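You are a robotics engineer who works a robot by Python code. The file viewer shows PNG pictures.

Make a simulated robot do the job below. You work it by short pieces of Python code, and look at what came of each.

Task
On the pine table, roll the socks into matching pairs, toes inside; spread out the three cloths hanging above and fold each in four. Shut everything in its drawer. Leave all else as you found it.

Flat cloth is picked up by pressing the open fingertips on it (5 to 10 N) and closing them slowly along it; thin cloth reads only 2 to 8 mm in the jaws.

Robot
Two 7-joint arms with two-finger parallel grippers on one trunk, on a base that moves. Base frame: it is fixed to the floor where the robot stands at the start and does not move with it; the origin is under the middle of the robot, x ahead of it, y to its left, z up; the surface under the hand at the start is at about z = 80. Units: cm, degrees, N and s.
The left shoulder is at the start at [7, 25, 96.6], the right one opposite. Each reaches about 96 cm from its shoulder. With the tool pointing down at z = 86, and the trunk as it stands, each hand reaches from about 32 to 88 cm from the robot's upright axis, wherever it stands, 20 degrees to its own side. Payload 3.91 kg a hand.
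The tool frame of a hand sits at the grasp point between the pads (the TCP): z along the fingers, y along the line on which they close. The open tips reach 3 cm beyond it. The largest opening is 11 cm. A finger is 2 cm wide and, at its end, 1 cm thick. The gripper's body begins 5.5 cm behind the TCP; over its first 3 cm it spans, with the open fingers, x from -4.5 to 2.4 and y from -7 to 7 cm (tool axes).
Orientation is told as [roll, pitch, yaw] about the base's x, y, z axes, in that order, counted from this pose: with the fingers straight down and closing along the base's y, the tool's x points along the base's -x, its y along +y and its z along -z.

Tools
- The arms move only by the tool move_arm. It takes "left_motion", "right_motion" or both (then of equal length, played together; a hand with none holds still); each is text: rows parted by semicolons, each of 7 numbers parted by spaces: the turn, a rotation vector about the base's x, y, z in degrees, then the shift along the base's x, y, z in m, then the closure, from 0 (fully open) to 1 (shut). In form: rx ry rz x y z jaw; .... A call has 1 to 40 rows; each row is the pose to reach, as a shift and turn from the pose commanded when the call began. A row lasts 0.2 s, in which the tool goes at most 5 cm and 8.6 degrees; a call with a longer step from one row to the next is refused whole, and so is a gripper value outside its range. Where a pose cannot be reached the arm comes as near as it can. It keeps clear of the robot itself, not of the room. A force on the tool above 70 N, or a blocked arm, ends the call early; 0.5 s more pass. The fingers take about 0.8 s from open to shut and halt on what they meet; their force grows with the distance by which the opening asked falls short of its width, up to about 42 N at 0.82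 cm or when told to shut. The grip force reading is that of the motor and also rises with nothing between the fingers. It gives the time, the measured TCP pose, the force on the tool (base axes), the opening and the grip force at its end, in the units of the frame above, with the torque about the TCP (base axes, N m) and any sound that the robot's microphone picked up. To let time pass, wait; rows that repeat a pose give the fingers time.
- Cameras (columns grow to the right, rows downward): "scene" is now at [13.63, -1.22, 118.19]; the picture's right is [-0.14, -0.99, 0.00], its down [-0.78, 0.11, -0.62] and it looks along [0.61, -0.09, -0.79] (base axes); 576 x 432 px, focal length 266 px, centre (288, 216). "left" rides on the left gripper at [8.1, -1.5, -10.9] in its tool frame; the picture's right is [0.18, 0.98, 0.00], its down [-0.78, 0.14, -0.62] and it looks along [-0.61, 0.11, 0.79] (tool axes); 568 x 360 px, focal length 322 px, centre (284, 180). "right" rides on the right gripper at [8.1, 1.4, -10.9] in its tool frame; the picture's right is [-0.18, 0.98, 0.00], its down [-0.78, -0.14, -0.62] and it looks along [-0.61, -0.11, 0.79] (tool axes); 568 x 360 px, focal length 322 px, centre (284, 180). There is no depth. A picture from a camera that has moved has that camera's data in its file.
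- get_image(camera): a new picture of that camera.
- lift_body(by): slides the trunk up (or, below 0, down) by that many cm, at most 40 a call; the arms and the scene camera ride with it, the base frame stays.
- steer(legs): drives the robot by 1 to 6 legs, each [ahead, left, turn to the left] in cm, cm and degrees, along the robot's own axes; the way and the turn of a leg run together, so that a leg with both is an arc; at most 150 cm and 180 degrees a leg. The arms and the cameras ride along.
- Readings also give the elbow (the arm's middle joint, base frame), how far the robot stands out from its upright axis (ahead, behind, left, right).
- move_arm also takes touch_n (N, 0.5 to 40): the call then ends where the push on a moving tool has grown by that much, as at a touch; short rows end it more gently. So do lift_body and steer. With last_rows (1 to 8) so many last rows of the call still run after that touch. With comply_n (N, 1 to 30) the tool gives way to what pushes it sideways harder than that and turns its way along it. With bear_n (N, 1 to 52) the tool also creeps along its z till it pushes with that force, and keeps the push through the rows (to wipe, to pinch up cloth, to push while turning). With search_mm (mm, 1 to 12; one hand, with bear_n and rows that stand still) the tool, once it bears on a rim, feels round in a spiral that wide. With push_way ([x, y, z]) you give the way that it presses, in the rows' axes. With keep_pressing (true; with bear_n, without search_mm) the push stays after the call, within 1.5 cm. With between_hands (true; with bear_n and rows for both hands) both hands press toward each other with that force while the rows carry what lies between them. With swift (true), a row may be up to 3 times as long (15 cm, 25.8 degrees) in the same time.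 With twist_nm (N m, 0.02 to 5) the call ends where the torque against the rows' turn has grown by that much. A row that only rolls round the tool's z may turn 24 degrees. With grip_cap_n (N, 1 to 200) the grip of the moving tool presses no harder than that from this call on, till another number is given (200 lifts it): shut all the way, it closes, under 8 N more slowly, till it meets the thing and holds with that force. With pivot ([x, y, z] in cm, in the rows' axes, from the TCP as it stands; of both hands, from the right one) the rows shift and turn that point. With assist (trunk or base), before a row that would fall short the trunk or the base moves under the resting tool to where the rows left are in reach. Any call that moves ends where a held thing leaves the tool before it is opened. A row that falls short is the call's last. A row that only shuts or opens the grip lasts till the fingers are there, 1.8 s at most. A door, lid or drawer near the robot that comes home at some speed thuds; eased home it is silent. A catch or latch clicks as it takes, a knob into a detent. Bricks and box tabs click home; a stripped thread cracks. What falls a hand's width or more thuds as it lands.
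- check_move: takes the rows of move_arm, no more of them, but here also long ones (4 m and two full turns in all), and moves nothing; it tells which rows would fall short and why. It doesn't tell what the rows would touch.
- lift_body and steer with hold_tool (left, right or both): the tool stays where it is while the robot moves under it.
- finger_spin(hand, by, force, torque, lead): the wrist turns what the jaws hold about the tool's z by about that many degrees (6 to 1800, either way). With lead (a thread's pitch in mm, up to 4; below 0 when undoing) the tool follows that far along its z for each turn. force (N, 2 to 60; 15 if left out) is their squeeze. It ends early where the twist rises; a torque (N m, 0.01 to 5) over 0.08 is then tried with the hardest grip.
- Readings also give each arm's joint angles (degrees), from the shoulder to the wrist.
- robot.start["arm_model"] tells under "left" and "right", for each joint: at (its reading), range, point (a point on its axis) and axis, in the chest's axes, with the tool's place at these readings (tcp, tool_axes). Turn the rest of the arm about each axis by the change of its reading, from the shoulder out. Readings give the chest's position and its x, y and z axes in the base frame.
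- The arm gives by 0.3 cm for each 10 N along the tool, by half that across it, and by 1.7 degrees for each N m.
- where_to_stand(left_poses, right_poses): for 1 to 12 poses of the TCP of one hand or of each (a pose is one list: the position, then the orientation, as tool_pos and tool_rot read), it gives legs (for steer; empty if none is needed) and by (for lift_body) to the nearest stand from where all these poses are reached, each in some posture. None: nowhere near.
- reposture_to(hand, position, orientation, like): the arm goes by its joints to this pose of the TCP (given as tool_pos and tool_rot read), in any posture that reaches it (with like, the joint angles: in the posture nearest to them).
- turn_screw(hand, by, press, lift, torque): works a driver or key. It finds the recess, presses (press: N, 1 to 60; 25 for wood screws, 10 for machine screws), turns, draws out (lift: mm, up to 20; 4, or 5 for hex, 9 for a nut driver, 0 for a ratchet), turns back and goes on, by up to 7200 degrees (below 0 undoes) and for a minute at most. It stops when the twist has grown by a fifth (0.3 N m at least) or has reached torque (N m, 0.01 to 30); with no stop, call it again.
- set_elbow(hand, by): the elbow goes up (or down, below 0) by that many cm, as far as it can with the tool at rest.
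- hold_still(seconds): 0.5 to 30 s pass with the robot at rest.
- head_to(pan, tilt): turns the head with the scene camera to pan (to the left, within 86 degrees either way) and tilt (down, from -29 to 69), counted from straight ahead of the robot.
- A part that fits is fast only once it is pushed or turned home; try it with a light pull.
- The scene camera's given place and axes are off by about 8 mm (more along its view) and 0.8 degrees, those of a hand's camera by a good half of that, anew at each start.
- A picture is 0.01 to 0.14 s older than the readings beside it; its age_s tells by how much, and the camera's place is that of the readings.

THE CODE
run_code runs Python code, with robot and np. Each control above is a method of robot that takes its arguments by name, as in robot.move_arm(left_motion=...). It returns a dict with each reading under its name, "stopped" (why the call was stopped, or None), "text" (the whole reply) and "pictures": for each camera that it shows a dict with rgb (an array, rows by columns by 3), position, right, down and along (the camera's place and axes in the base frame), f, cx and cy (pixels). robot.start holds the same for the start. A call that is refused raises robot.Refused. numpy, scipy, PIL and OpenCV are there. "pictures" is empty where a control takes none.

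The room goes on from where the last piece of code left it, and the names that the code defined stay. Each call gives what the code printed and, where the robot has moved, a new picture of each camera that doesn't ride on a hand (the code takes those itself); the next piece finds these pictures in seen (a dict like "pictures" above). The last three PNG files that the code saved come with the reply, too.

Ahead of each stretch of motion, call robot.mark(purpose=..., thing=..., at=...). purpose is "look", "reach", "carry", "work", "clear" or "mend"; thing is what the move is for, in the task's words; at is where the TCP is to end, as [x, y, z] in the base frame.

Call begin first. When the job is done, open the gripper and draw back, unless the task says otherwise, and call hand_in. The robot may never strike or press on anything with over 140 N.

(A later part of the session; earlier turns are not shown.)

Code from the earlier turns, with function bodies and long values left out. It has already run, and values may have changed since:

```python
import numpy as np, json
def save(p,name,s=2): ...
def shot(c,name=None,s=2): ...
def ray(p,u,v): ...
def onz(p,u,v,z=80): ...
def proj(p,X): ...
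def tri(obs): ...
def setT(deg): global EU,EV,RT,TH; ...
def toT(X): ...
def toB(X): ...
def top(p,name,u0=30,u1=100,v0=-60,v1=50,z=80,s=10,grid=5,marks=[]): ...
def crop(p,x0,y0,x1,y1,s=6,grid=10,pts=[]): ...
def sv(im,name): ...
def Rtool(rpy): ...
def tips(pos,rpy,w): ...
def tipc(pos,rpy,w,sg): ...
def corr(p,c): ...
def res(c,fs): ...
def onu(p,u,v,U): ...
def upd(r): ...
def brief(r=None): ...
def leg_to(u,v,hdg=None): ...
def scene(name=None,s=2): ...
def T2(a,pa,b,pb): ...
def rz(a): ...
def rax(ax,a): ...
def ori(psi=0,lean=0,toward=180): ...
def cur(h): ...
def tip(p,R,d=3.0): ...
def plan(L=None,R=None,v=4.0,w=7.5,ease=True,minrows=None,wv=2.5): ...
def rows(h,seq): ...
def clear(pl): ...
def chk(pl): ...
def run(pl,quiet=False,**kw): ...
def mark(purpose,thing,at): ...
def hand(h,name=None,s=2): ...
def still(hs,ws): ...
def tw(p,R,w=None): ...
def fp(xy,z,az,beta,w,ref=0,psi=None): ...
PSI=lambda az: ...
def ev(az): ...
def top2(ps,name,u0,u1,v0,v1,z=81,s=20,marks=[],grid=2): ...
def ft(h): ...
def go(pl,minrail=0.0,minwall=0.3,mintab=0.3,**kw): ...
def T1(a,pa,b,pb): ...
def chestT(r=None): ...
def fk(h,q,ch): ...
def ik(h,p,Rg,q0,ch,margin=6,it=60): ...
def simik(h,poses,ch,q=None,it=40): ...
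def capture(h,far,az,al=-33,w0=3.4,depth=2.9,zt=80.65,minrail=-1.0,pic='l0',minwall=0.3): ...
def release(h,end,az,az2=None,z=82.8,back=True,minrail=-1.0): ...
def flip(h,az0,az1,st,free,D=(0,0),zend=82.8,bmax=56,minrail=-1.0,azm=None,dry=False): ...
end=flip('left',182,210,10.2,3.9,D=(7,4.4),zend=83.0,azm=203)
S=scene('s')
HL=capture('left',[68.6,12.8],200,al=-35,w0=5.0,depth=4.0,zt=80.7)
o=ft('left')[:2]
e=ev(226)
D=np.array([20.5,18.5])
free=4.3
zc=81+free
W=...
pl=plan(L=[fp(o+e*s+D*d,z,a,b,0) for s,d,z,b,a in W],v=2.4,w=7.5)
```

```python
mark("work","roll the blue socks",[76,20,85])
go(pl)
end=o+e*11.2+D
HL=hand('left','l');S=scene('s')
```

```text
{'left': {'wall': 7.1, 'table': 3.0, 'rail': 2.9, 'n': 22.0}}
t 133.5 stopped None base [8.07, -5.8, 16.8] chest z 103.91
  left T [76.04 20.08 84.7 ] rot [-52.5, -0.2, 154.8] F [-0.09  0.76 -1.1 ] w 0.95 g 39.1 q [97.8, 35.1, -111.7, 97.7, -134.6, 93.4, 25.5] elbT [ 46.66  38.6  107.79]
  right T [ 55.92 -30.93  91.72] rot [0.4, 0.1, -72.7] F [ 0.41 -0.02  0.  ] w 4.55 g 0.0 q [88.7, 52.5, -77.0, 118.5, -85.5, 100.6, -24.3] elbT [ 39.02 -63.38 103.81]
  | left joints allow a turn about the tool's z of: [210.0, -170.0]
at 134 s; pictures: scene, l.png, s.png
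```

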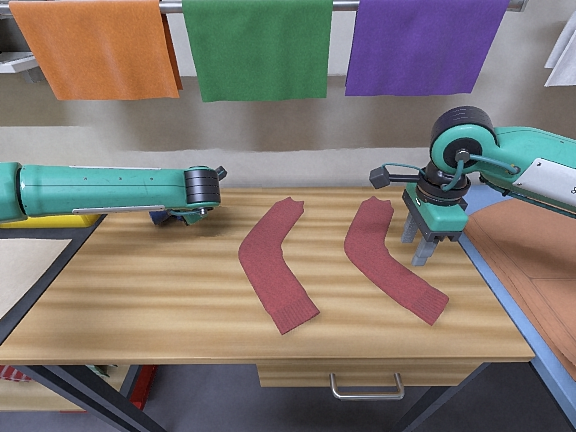

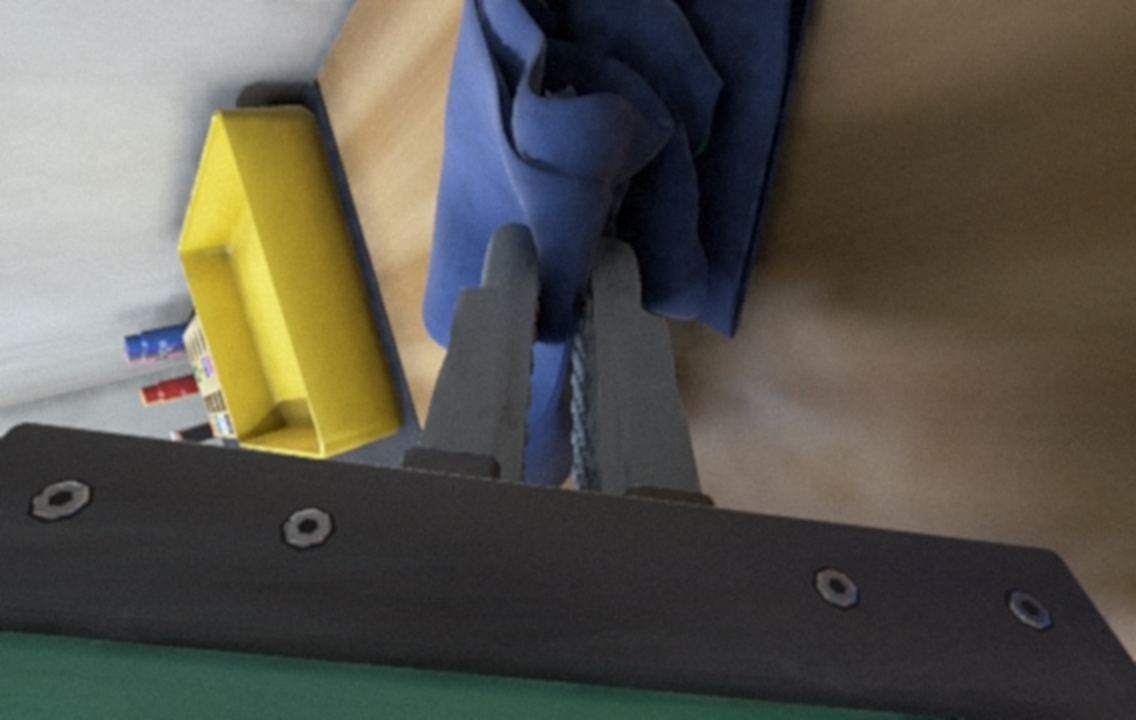

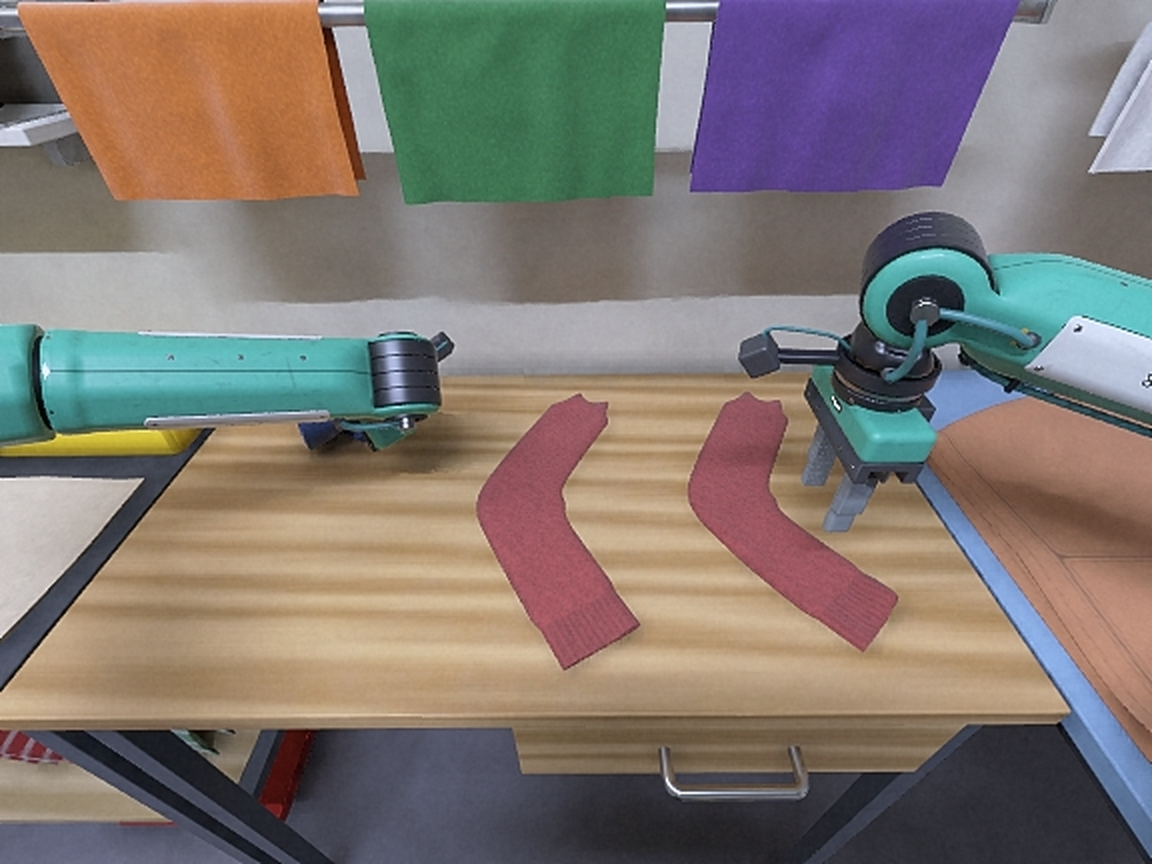

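```python
pl=plan(L=[fp(end+e*1.2,83.0,228,52,0,0)],v=1,ease=False);go(pl,quiet=True)
end=end+e*1.2
mark("clear","blue roll",[58,12,92])
e=ev(228)
W=[fp(end+e*0.9,82.8,228,52,3.0,1),fp(end+e*3.6,83.8,228,50,3.2,1),fp(end+e*5,86.6,226,32,3.4,1),([66,16,91.5],ori(128,10,226),3.4),([58,12,91],ori(120),3.2)]
go(plan(L=W,v=3,w=7.5,wv=1.5),minrail=-1)
S=scene('s');top(S,'t',40,92,-50,40,z=80.3,s=13)
```

```text
{'left': {'wall': 11.2, 'table': 2.6, 'rail': 12.2, 'n': 2.0}}
{'left': {'wall': 11.5, 'table': 2.8, 'rail': 5.0, 'n': 13.0}}
t 138.4 stopped None base [8.07, -5.8, 16.8] chest z 103.94
  left T [58.05 12.   91.03] rot [0.1, 0.0, 137.2] F [0.32 0.01 0.6 ] w 3.15 g 0.0 q [99.4, 47.4, -91.6, 114.1, -82.1, 92.1, 7.2] elbT [ 41.24  45.26 108.59]
  right T [ 55.92 -30.92  91.73] rot [0.4, 0.1, -72.8] F [ 0.03  0.1  -0.4 ] w 4.55 g 0.0 q [88.7, 52.5, -77.0, 118.5, -85.5, 100.5, -24.3] elbT [ 39.02 -63.38 103.81]
  | left joints allow a turn about the tool's z of: [180.0, -160.0]
at 138 s; pictures: scene, s.png, t.png
```

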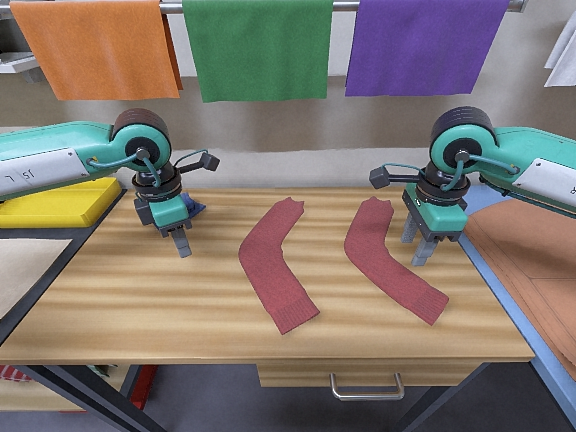

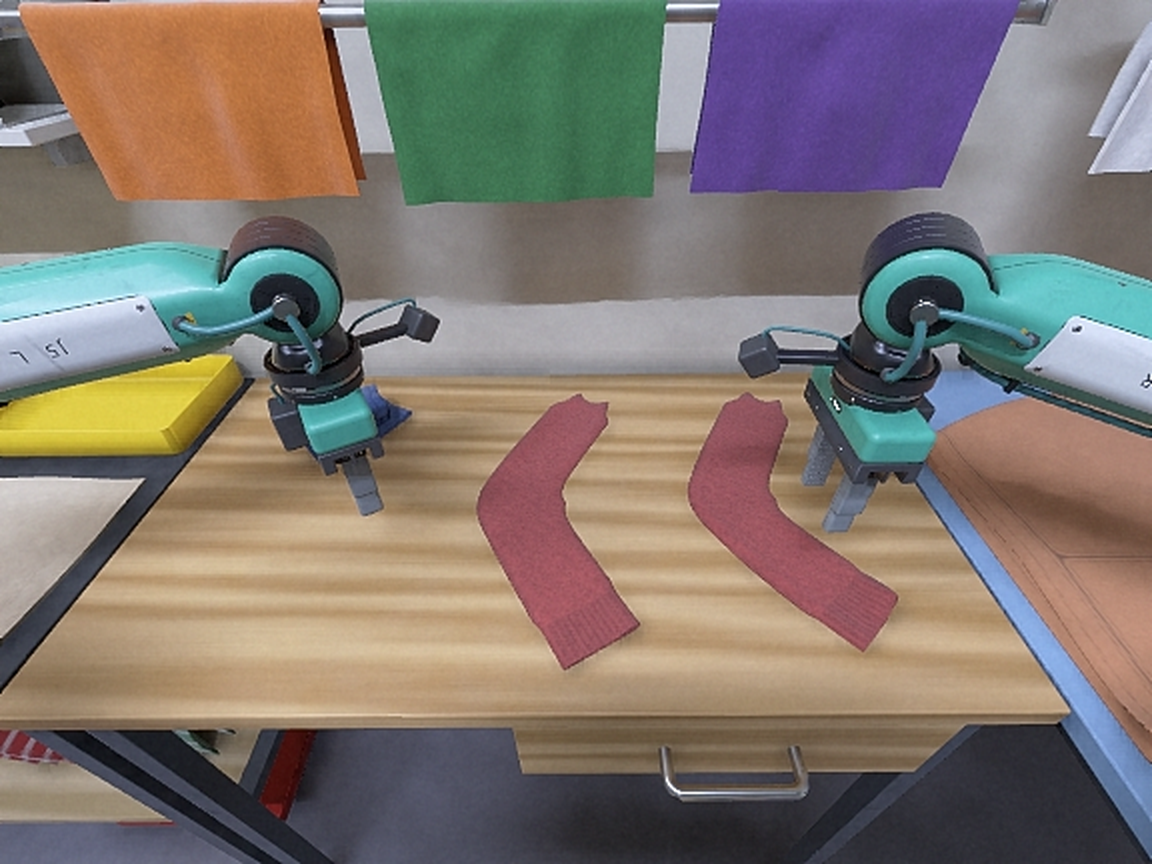

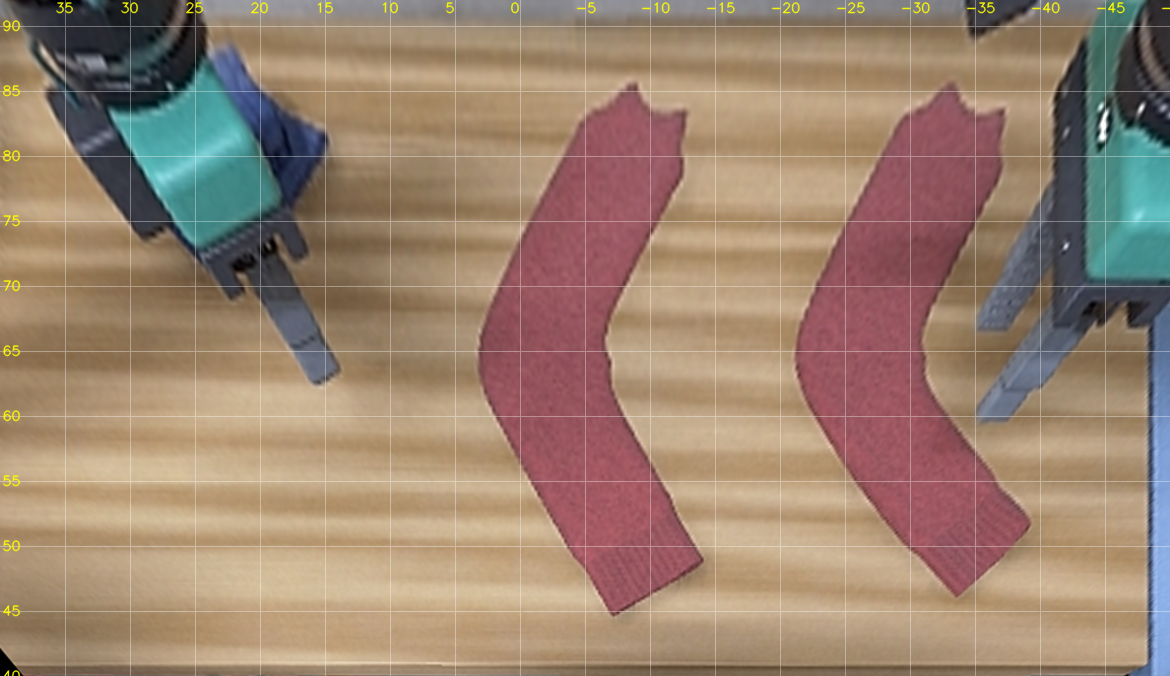

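```python
def fpL(xy,z,az,b,w,ref=0): return fp(xy,z,az,b,w,ref,psi=az-90)
def fpR(xy,z,az,b,w,ref=0): return fp(xy,z,az,b,w,ref,psi=az-270)
w0=3.2;tN=np.array([80.4,-8.5]);cI=np.array([49.95,-8.85])
mark("reach","red sock",[81.8,-9.2,83.4])
pl=plan(L=[([53,3,89.5],ori(119),w0),fpL(cI+[0.3,1.5],84,209,0,w0,-1),fpL(cI,81.0,209,0,w0,-1)],
        R=[([69,-20,86.8],ori(-105,6,160),w0),fpR(tN+[-2,-1],82.2,152,4,w0,1),fpR(tN,81.0,152,0,w0,1)])
chk(pl);go(pl,minrail=-0.5)
HL=hand('left','l');HR=hand('right','r');S=scene('s')
```

```text
{'left': {'wall': np.float64(25.4), 'table': np.float64(9.5), 'rail': np.float64(12.7), 'n': 10}, 'right': {'wall': np.float64(1.3), 'table': np.float64(9.5), 'rail': np.float64(0.2), 'n': 10}}
every row is in reach
{'left': {'wall': 25.4, 'table': 9.5, 'rail': 12.7, 'n': 10.0}, 'right': {'wall': 1.3, 'table': 9.5, 'rail': 0.2, 'n': 10.0}}
t 141.6 stopped None base [8.07, -5.8, 16.8] chest z 103.93
  left T [48.52 -9.64 83.98] rot [0.0, -0.1, 135.6] F [0.57 0.14 0.4 ] w 3.15 g 0.1 q [93.8, 17.2, -94.9, 116.4, -88.6, 85.1, 37.8] elbT [ 51.87  27.04 106.29]
  right T [81.89 -9.31 84.03] rot [-0.3, -0.2, -101.4] F [0.75 0.4  0.  ] w 3.15 g 0.0 q [86.3, 3.0, -81.9, 46.4, -98.1, 93.2, -19.0] elbT [ 53.06 -33.03 101.68]
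  | left joints allow a turn about the tool's z of: [200.0, -130.0] | right joints allow a turn about the tool's z of: [190.0, -150.0]
at 142 s; pictures: scene, l.png, r.png, s.png
```

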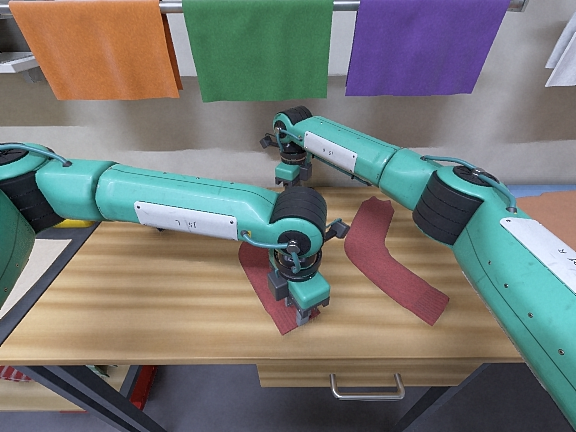

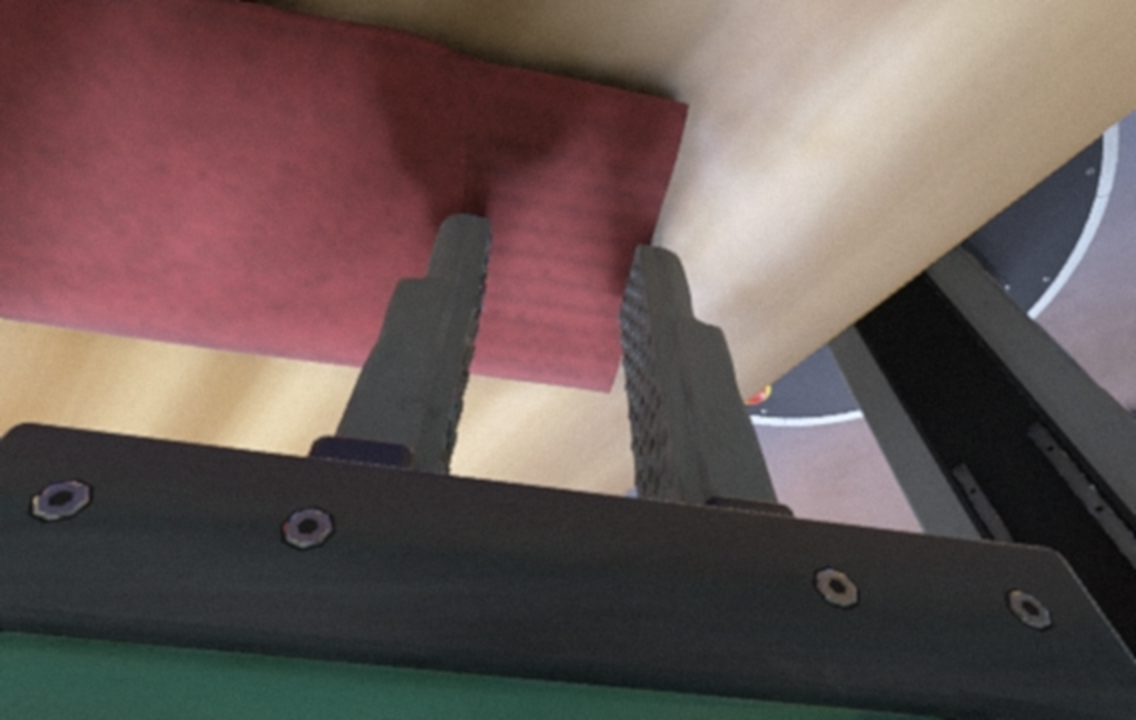

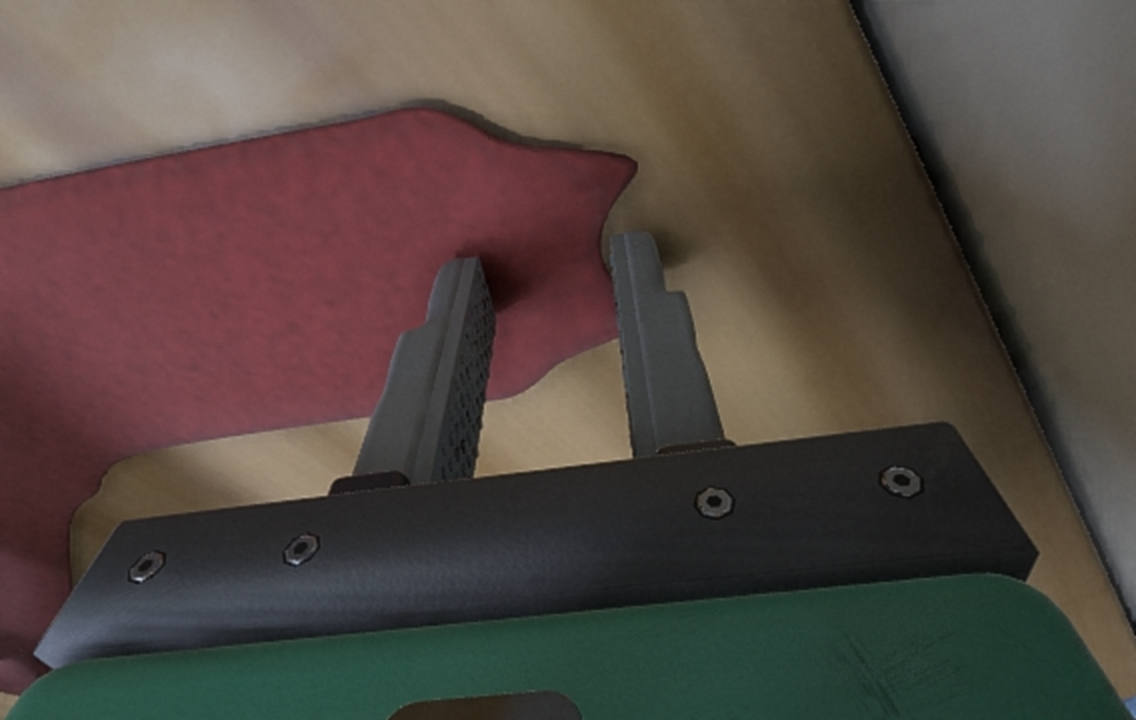

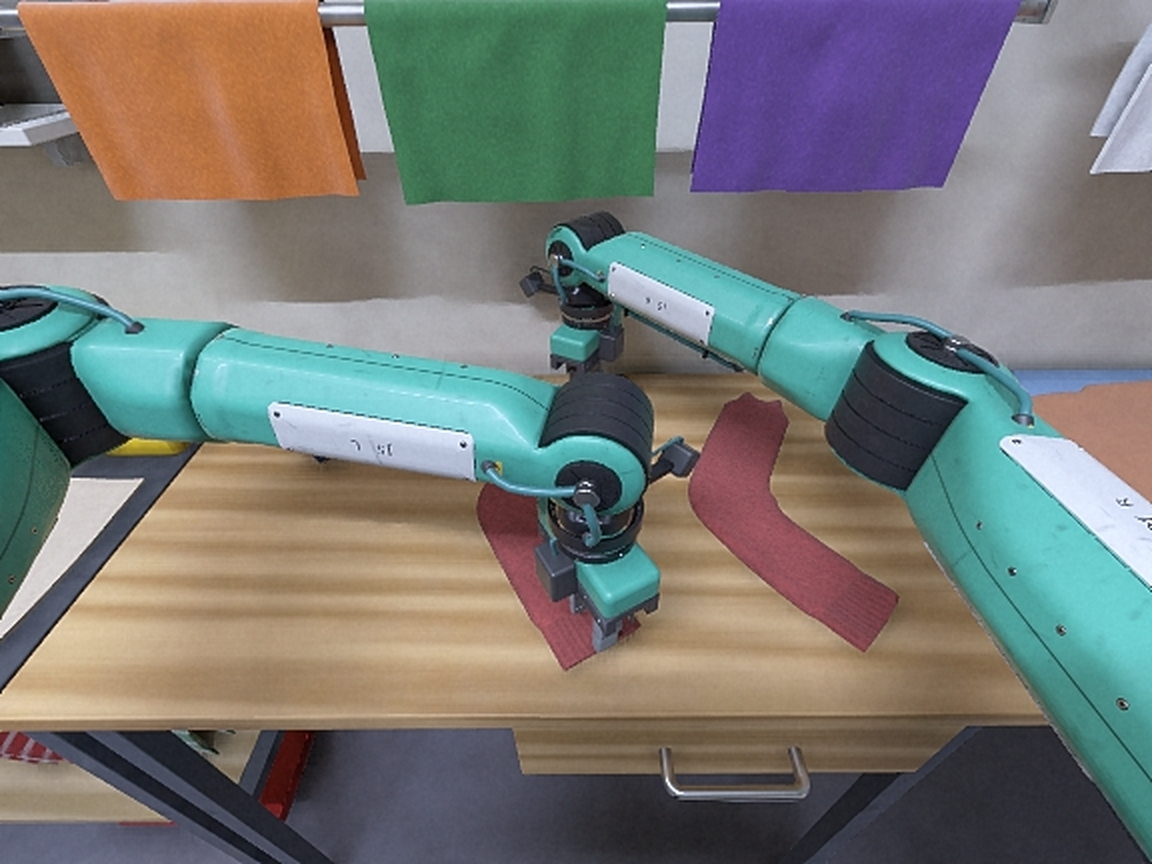

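```python
tN=tN+ev(152)*0.7;cI=cI-ev(209)*0.3
run({'left':[fpL(cI,z,209,0,w0,-1) for z in(80.7,80.5,80.5)],'right':[fpR(tN,z,152,0,w0,1) for z in(80.7,80.5,80.5)]},bear_n=7,quiet=True)
zl,zr=ft('left')[2],ft('right')[2];print(zl,zr)
ws=(2.6,2.0,1.4,0.8,0,0)
run({'left':[fpL(cI,zl,209,0,w,-1) for w in ws],'right':[fpR(tN,zr,152,0,w,1) for w in ws]},bear_n=7)
HL=hand('left','l');HR=hand('right','r')
```

```text
80.23000456926015 80.51000913851333
t 143.9 stopped None base [8.07, -5.8, 16.8] chest z 103.95
  left T [49.9  -8.81 83.23] rot [0.2, 0.4, 135.9] F [-1.5  -0.49  6.9 ] w 0.38 g 28.4 q [92.9, 18.8, -95.4, 115.2, -89.6, 84.4, 35.4] elbT [ 51.58  28.19 105.68]
  right T [80.1  -8.33 83.53] rot [0.2, 0.1, -101.4] F [ 2.32 -0.28  7.5 ] w 0.2 g 27.2 q [85.5, 4.6, -82.2, 52.2, -98.5, 92.8, -14.9] elbT [ 53.03 -34.08 101.09]
  | left joints allow a turn about the tool's z of: [200.0, -130.0] | right joints allow a turn about the tool's z of: [190.0, -150.0]
at 144 s; pictures: scene, l.png, r.png
```

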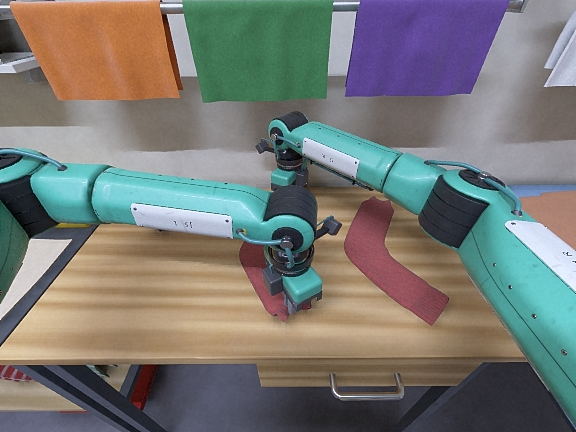

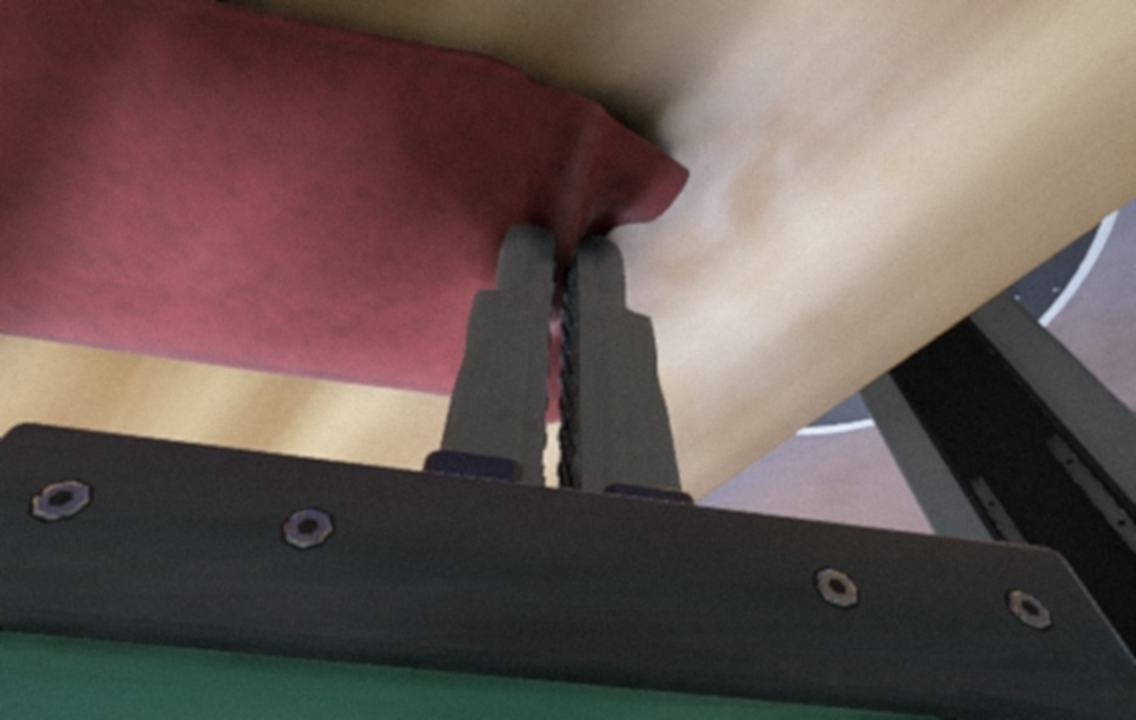

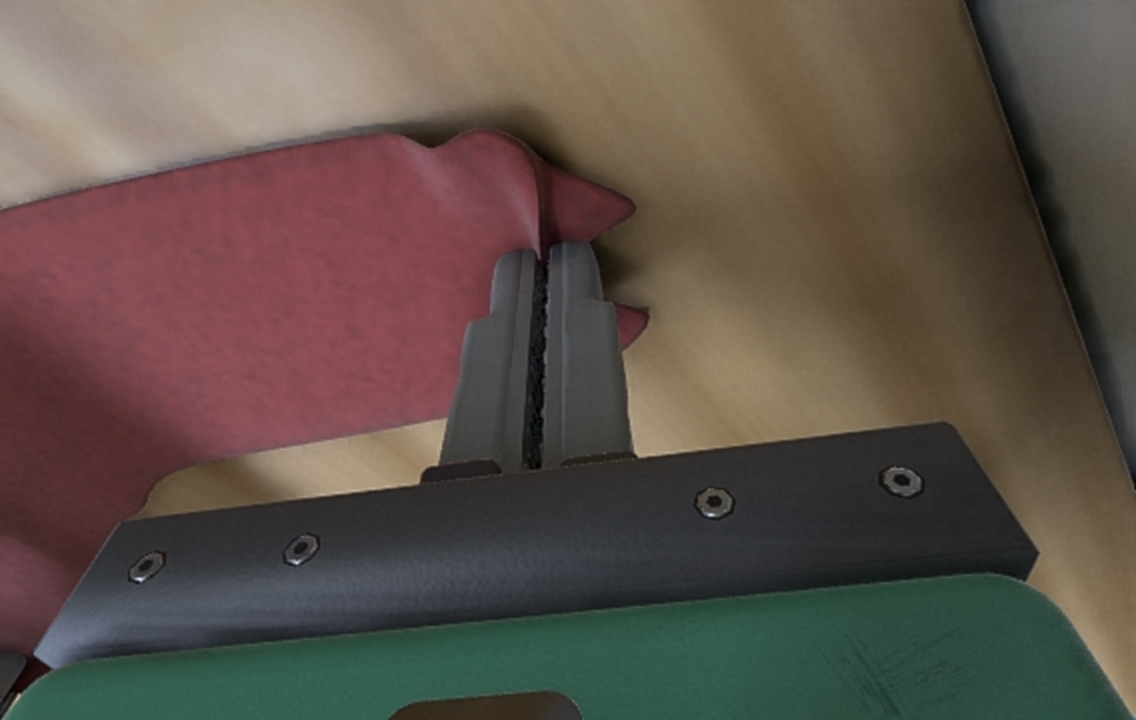

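```python
def oR(b): return ori(-118,b,178)
mark("carry","red sock",[80,-32.7,84.2])
pl=plan(R=[tw([79.8,-8.8,84.0],oR(12)),tw([79.3,-13,89],oR(26)),tw([79.3,-22,89.3],oR(26)),tw([79.6,-26.3,86.5],oR(20)),tw([79.9,-29.5,83.3],oR(9)),tw([80.1,-32.5,81.4],oR(0))],
        L=[tw([49.0,-9.3,84.0],ori(119)),tw([48.3,-13.5,89],ori(119)),tw([48.5,-22.7,89.3],ori(122)),tw([49.6,-27.3,86.5],ori(126)),tw([50.9,-30.7,83.3],ori(130)),tw([51.6,-33.8,81.3],ori(132))],v=2.6,w=6)
chk(pl);go(pl,minrail=-0.8)
HL=hand('left','l');HR=hand('right','r');S=scene('s')
```

```text
{'left': {'wall': np.float64(30.0), 'table': np.float64(9.7), 'rail': np.float64(19.7), 'n': 15}, 'right': {'wall': np.float64(3.1), 'table': np.float64(9.4), 'rail': np.float64(-0.8), 'n': 15}}
every row is in reach
{'left': {'wall': 30.0, 'table': 9.7, 'rail': 19.7, 'n': 15.0}, 'right': {'wall': 3.1, 'table': 9.4, 'rail': -0.8, 'n': 15.0}}
t 148.0 stopped None base [8.07, -5.8, 16.8] chest z 103.93
  left T [ 51.6  -33.8   84.05] rot [-0.1, -0.2, 148.6] F [0.58 0.56 0.5 ] w 0.38 g 28.7 q [93.8, -17.5, -94.9, 75.1, -85.1, 85.3, 44.0] elbT [ 50.56   3.2  106.32]
  right T [ 80.12 -32.51  83.96] rot [-0.2, -0.3, -100.9] F [-0.13  0.25  1.8 ] w 0.17 g 26.4 q [86.0, 31.1, -83.4, 66.4, -95.2, 93.0, -27.4] elbT [ 48.33 -51.88 101.7 ]
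  | left joints allow a turn about the tool's z of: [210.0, -130.0] | right joints allow a turn about the tool's z of: [200.0, -140.0]
at 148 s; pictures: scene, l.png, r.png, s.png
```

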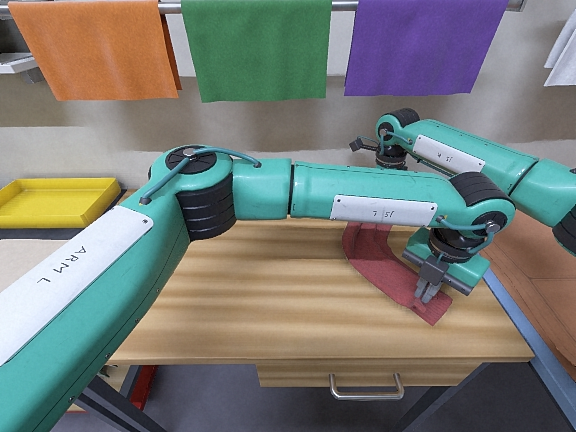

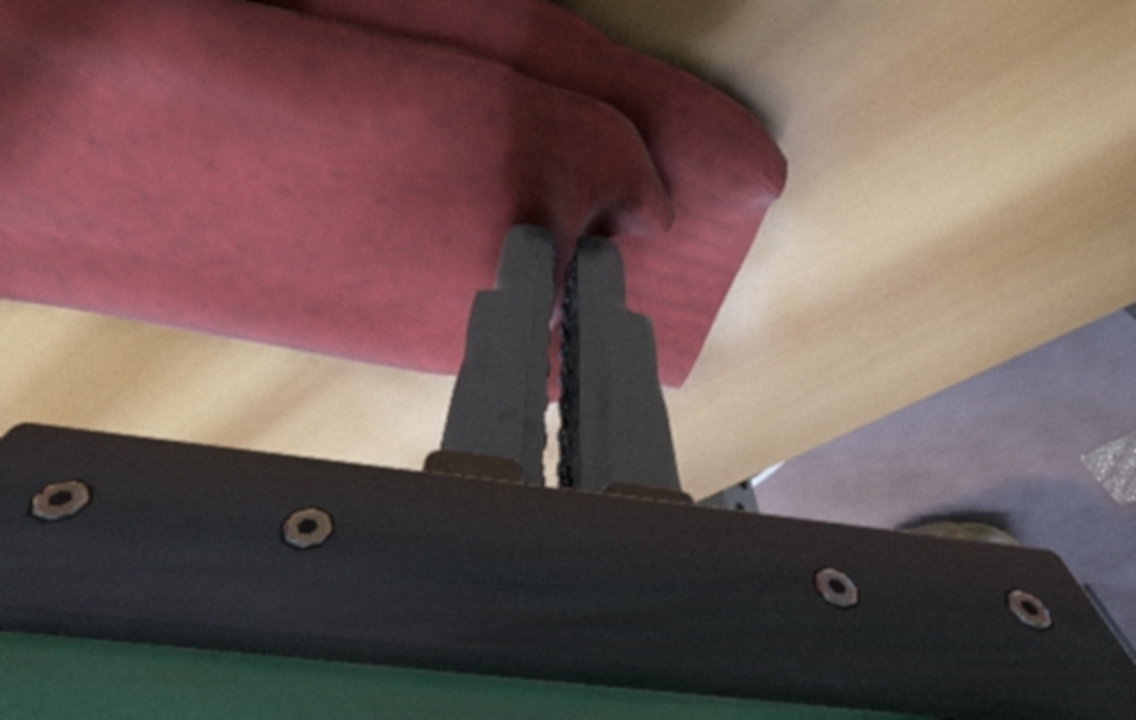

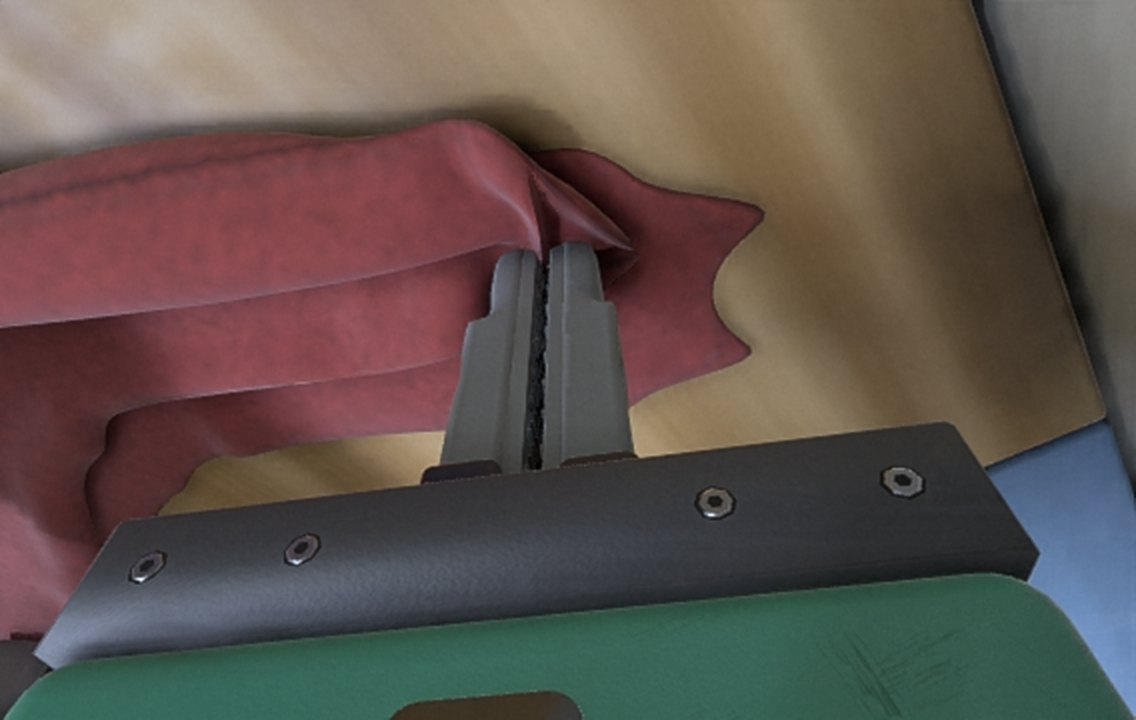

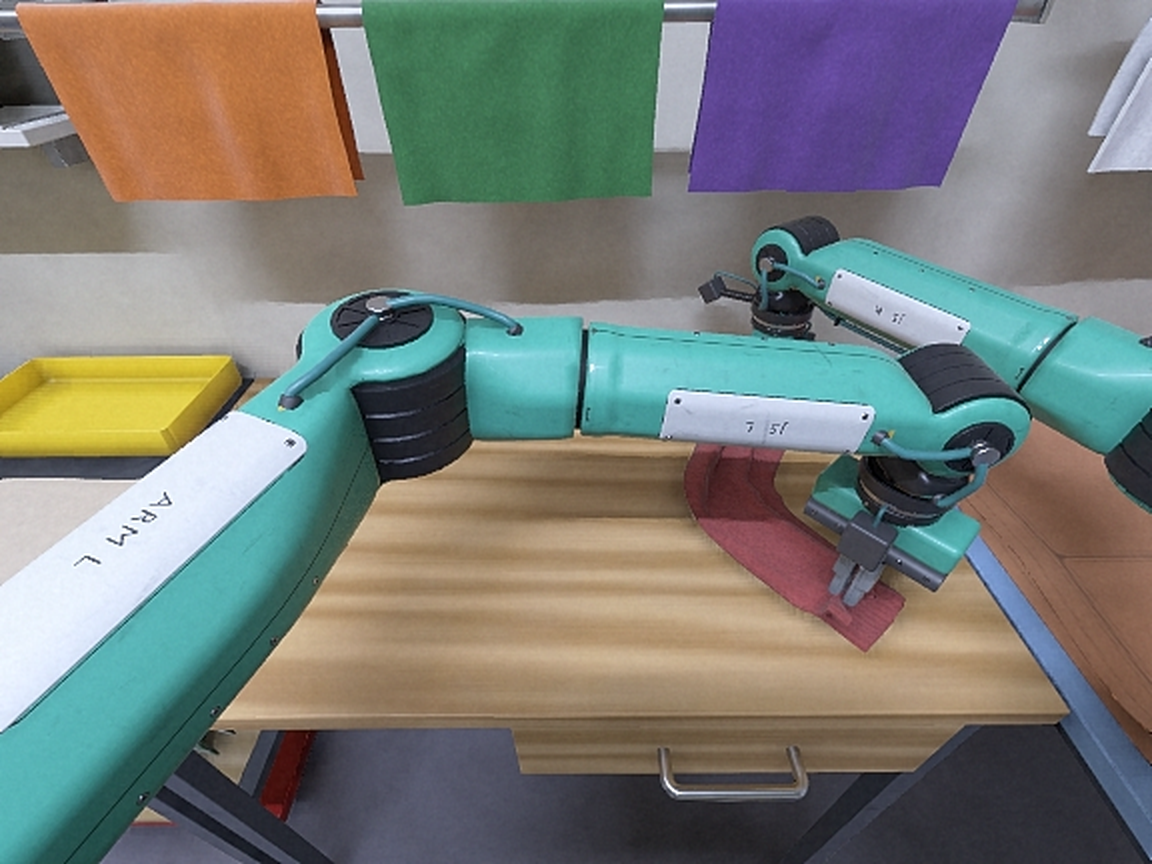

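```python
tp=ft('right')[:2]+ev(152)*0.3;cp=ft('left')[:2]-ev(222)*0.3
mark("clear","red sock",[81.5,-33.2,84])
ws=(0,1.2,2.0,2.8,3.5)
run({'left':[fpL(cp,80.65,222,0,w,-1) for w in ws],'right':[fpR(tp,80.9,152,0,w,1) for w in ws]},bear_n=2.5)
HL=hand('left','l');HR=hand('right','r')
```

```text
t 149.9 stopped None base [8.07, -5.8, 16.8] chest z 103.93
  left T [ 50.52 -34.8   83.51] rot [-0.5, -0.1, 148.5] F [0.75 0.4  1.2 ] w 3.52 g 0.3 q [93.6, -19.1, -95.3, 74.7, -85.5, 85.0, 45.3] elbT [ 50.14   2.18 106.1 ]
  right T [ 81.31 -33.25  83.85] rot [-0.3, 0.3, -101.5] F [-0.33  0.31  1.7 ] w 3.48 g 0.1 q [86.0, 30.2, -83.2, 62.8, -95.1, 92.4, -29.6] elbT [ 48.65 -51.24 101.69]
  | left joints allow a turn about the tool's z of: [210.0, -130.0] | right joints allow a turn about the tool's z of: [200.0, -140.0]
at 150 s; pictures: scene, l.png, r.png
```

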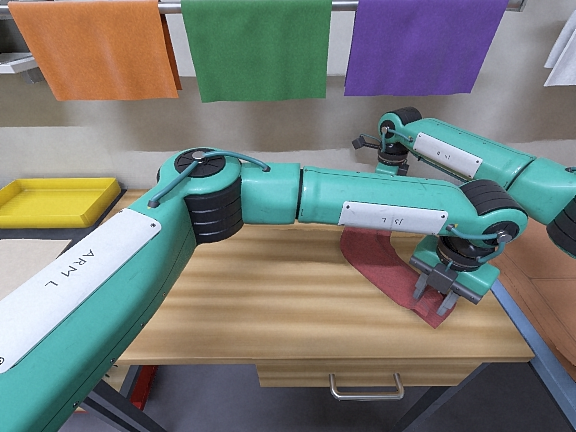

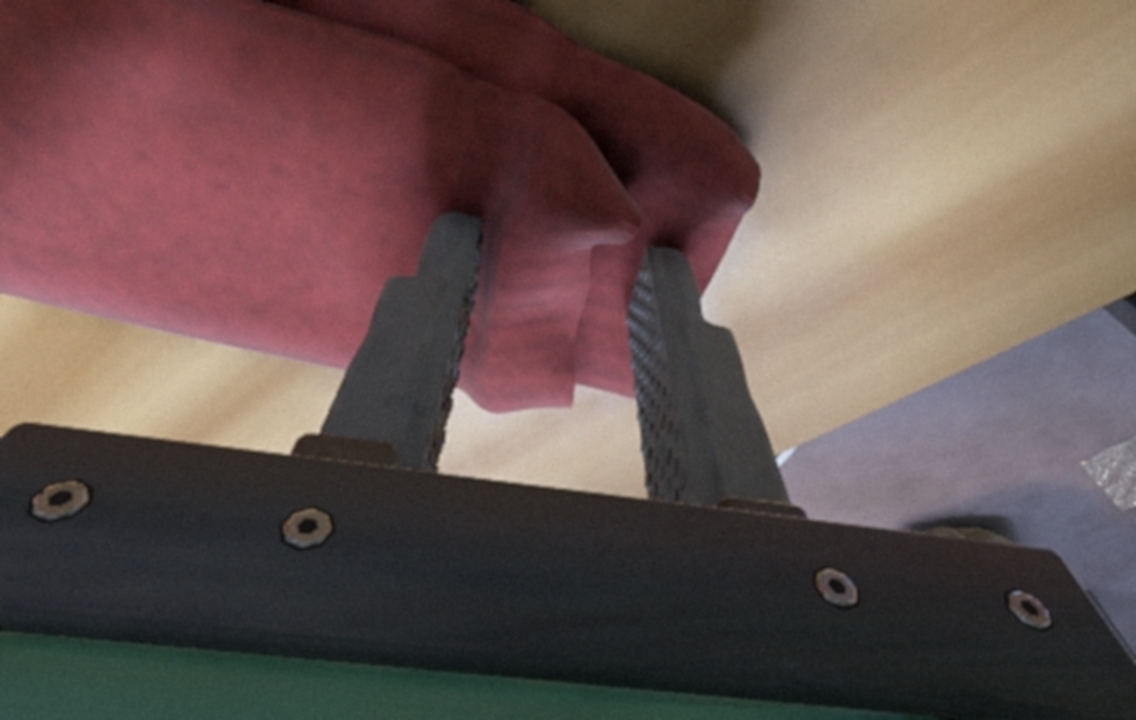

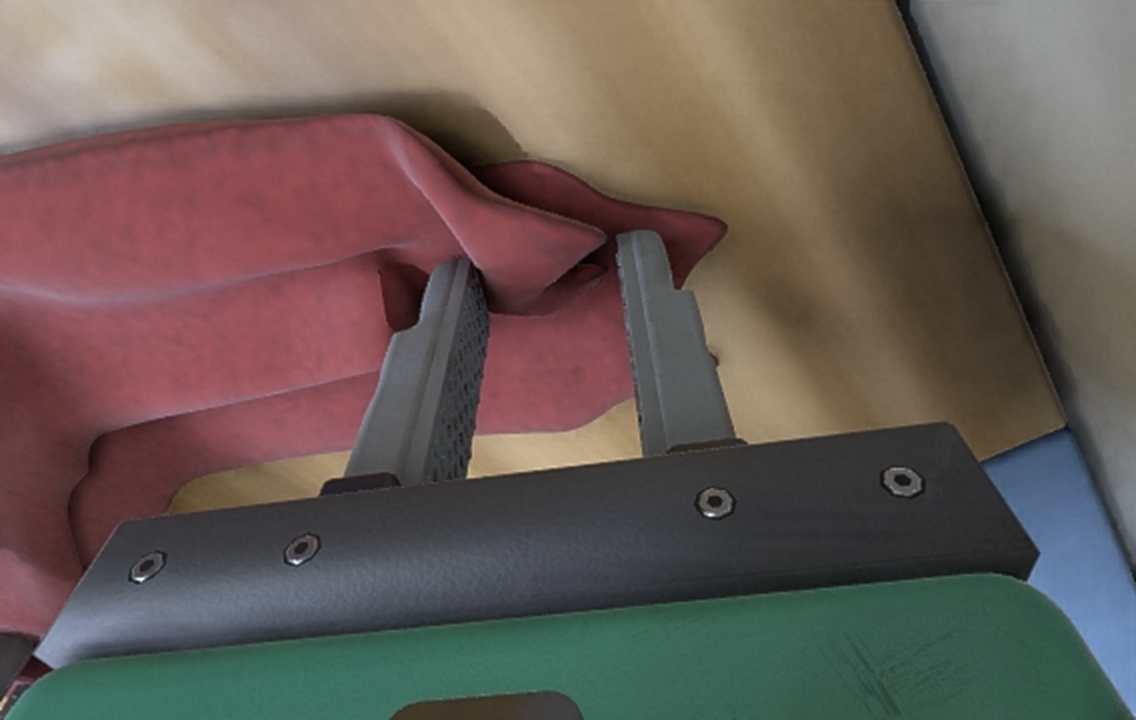

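```python
mark("carry","red socks",[44.5,-33.5,83.4])
pl=plan(R=[fpR(tp,82.6,152,2,3.5,1),fpR(tp+[-3,1],84.2,156,10,3.5,1)],v=2);go(pl,minrail=-0.5,quiet=True)
c0=ft('left')
pl=plan(L=[fpL(c0[:2],80.35,222,0,3.5),fpL(c0[:2]+[-3,0.7],80.35,218,0,3.5),fpL(c0[:2]+[-6.2,1.4],80.35,214,0,3.5)],v=1.6,minrows=[1,1,1])
run(pl,bear_n=6)
mark("clear","red socks",[52,2,92])
pl=plan(L=[fpL(c0[:2]+[-6.2,1.6],84,214,0,3.5),([47,-20,91],ori(110),3.5),([52,4,92],ori(80),3.5)]);go(pl)
HR=hand('right','r');S=scene('s');top(S,'t',36,92,-50,35,z=80.5,s=13)
```

```text
{'right': {'wall': 2.0, 'table': 10.4, 'rail': -1.3, 'n': 4.0}}
Traceback (most recent call last):
  File "code54", line 3, in <module>
    pl=plan(R=[fpR(tp,82.6,152,2,3.5,1),fpR(tp+[-3,1],84.2,156,10,3.5,1)],v=2);go(pl,minrail=-0.5,quiet=True)
                                                                               ~~^^^^^^^^^^^^^^^^^^^^^^^^^^^^
  File "code23", line 4, in go
    for d in c.values(): assert d['rail']>=minrail and d['wall']>=minwall and d['table']>=mintab,c
                                ^^^^^^^^^^^^^^^^^^^^^^^^^^^^^^^^^^^^^^^^^^^^^^^^^^^^^^^^^^^^^^^^
AssertionError: {'right': {'wall': np.float64(2.0), 'table': np.float64(10.4), 'rail': np.float64(-1.3), 'n': 4}}
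at 150 s; pictures: none, as the robot has not moved
```

```python
pl=plan(R=[fpR(tp,82.3,152,8,3.5,1),fpR(tp+[-2,0.5],84.5,156,22,3.5,1)],v=2);go(pl,minrail=-0.9,quiet=True)
c0=ft('left')
pl=plan(L=[fpL(c0[:2],80.35,222,0,3.5),fpL(c0[:2]+[-3,0.7],80.35,218,0,3.5),fpL(c0[:2]+[-6.2,1.4],80.35,214,0,3.5)],v=1.6,minrows=[1,1,1])
run(pl,bear_n=6)
mark("clear","red socks",[52,4,92])
pl=plan(L=[fpL(c0[:2]+[-6.2,1.6],84,214,0,3.5),([47,-20,91],ori(110),3.5),([52,4,92],ori(80),3.5)]);go(pl)
HR=hand('right','r');S=scene('s');top(S,'t',36,92,-50,35,z=80.5,s=13);
```

```text
{'right': {'wall': 2.2, 'table': 9.6, 'rail': -0.2, 'n': 5.0}}
t 153.1 stopped None base [8.07, -5.8, 16.8] chest z 103.93
  left T [ 44.48 -33.41  83.39] rot [0.1, 0.0, 141.1] F [ 1.64 -0.8   5.4 ] w 3.52 g 0.4 q [93.8, -17.7, -95.1, 85.9, -86.1, 83.9, 47.6] elbT [ 50.51   3.11 106.31]
  right T [ 78.32 -32.1   87.84] rot [22.2, 0.0, -97.3] F [ 0.57 -0.17 -0.4 ] w 3.48 g 0.1 q [89.7, 37.9, -86.9, 87.6, -111.9, 86.5, -16.2] elbT [ 45.9  -55.84 103.9 ]
  | left joints allow a turn about the tool's z of: [210.0, -120.0]
{'left': {'wall': 30.8, 'table': 11.3, 'rail': 19.3, 'n': 12.0}}
t 155.9 stopped None base [8.07, -5.8, 16.8] chest z 103.85
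  left T [51.9   4.11 91.79] rot [0.0, 0.2, 96.6] F [ 0.69  0.21 -0.2 ] w 3.52 g 0.0 q [96.9, 38.7, -85.9, 121.7, -81.2, 94.1, -16.6] elbT [ 45.28  40.61 107.9 ]
  right T [ 78.31 -32.03  87.88] rot [22.3, -0.1, -97.3] F [ 0.77 -0.23  0.  ] w 3.48 g 0.1 q [89.8, 38.0, -86.9, 87.6, -111.9, 86.5, -16.2] elbT [ 45.87 -55.93 103.9 ]
  | left joints allow a turn about the tool's z of: [150.0, -190.0]
at 156 s; pictures: scene, r.png, s.png, t.png
```

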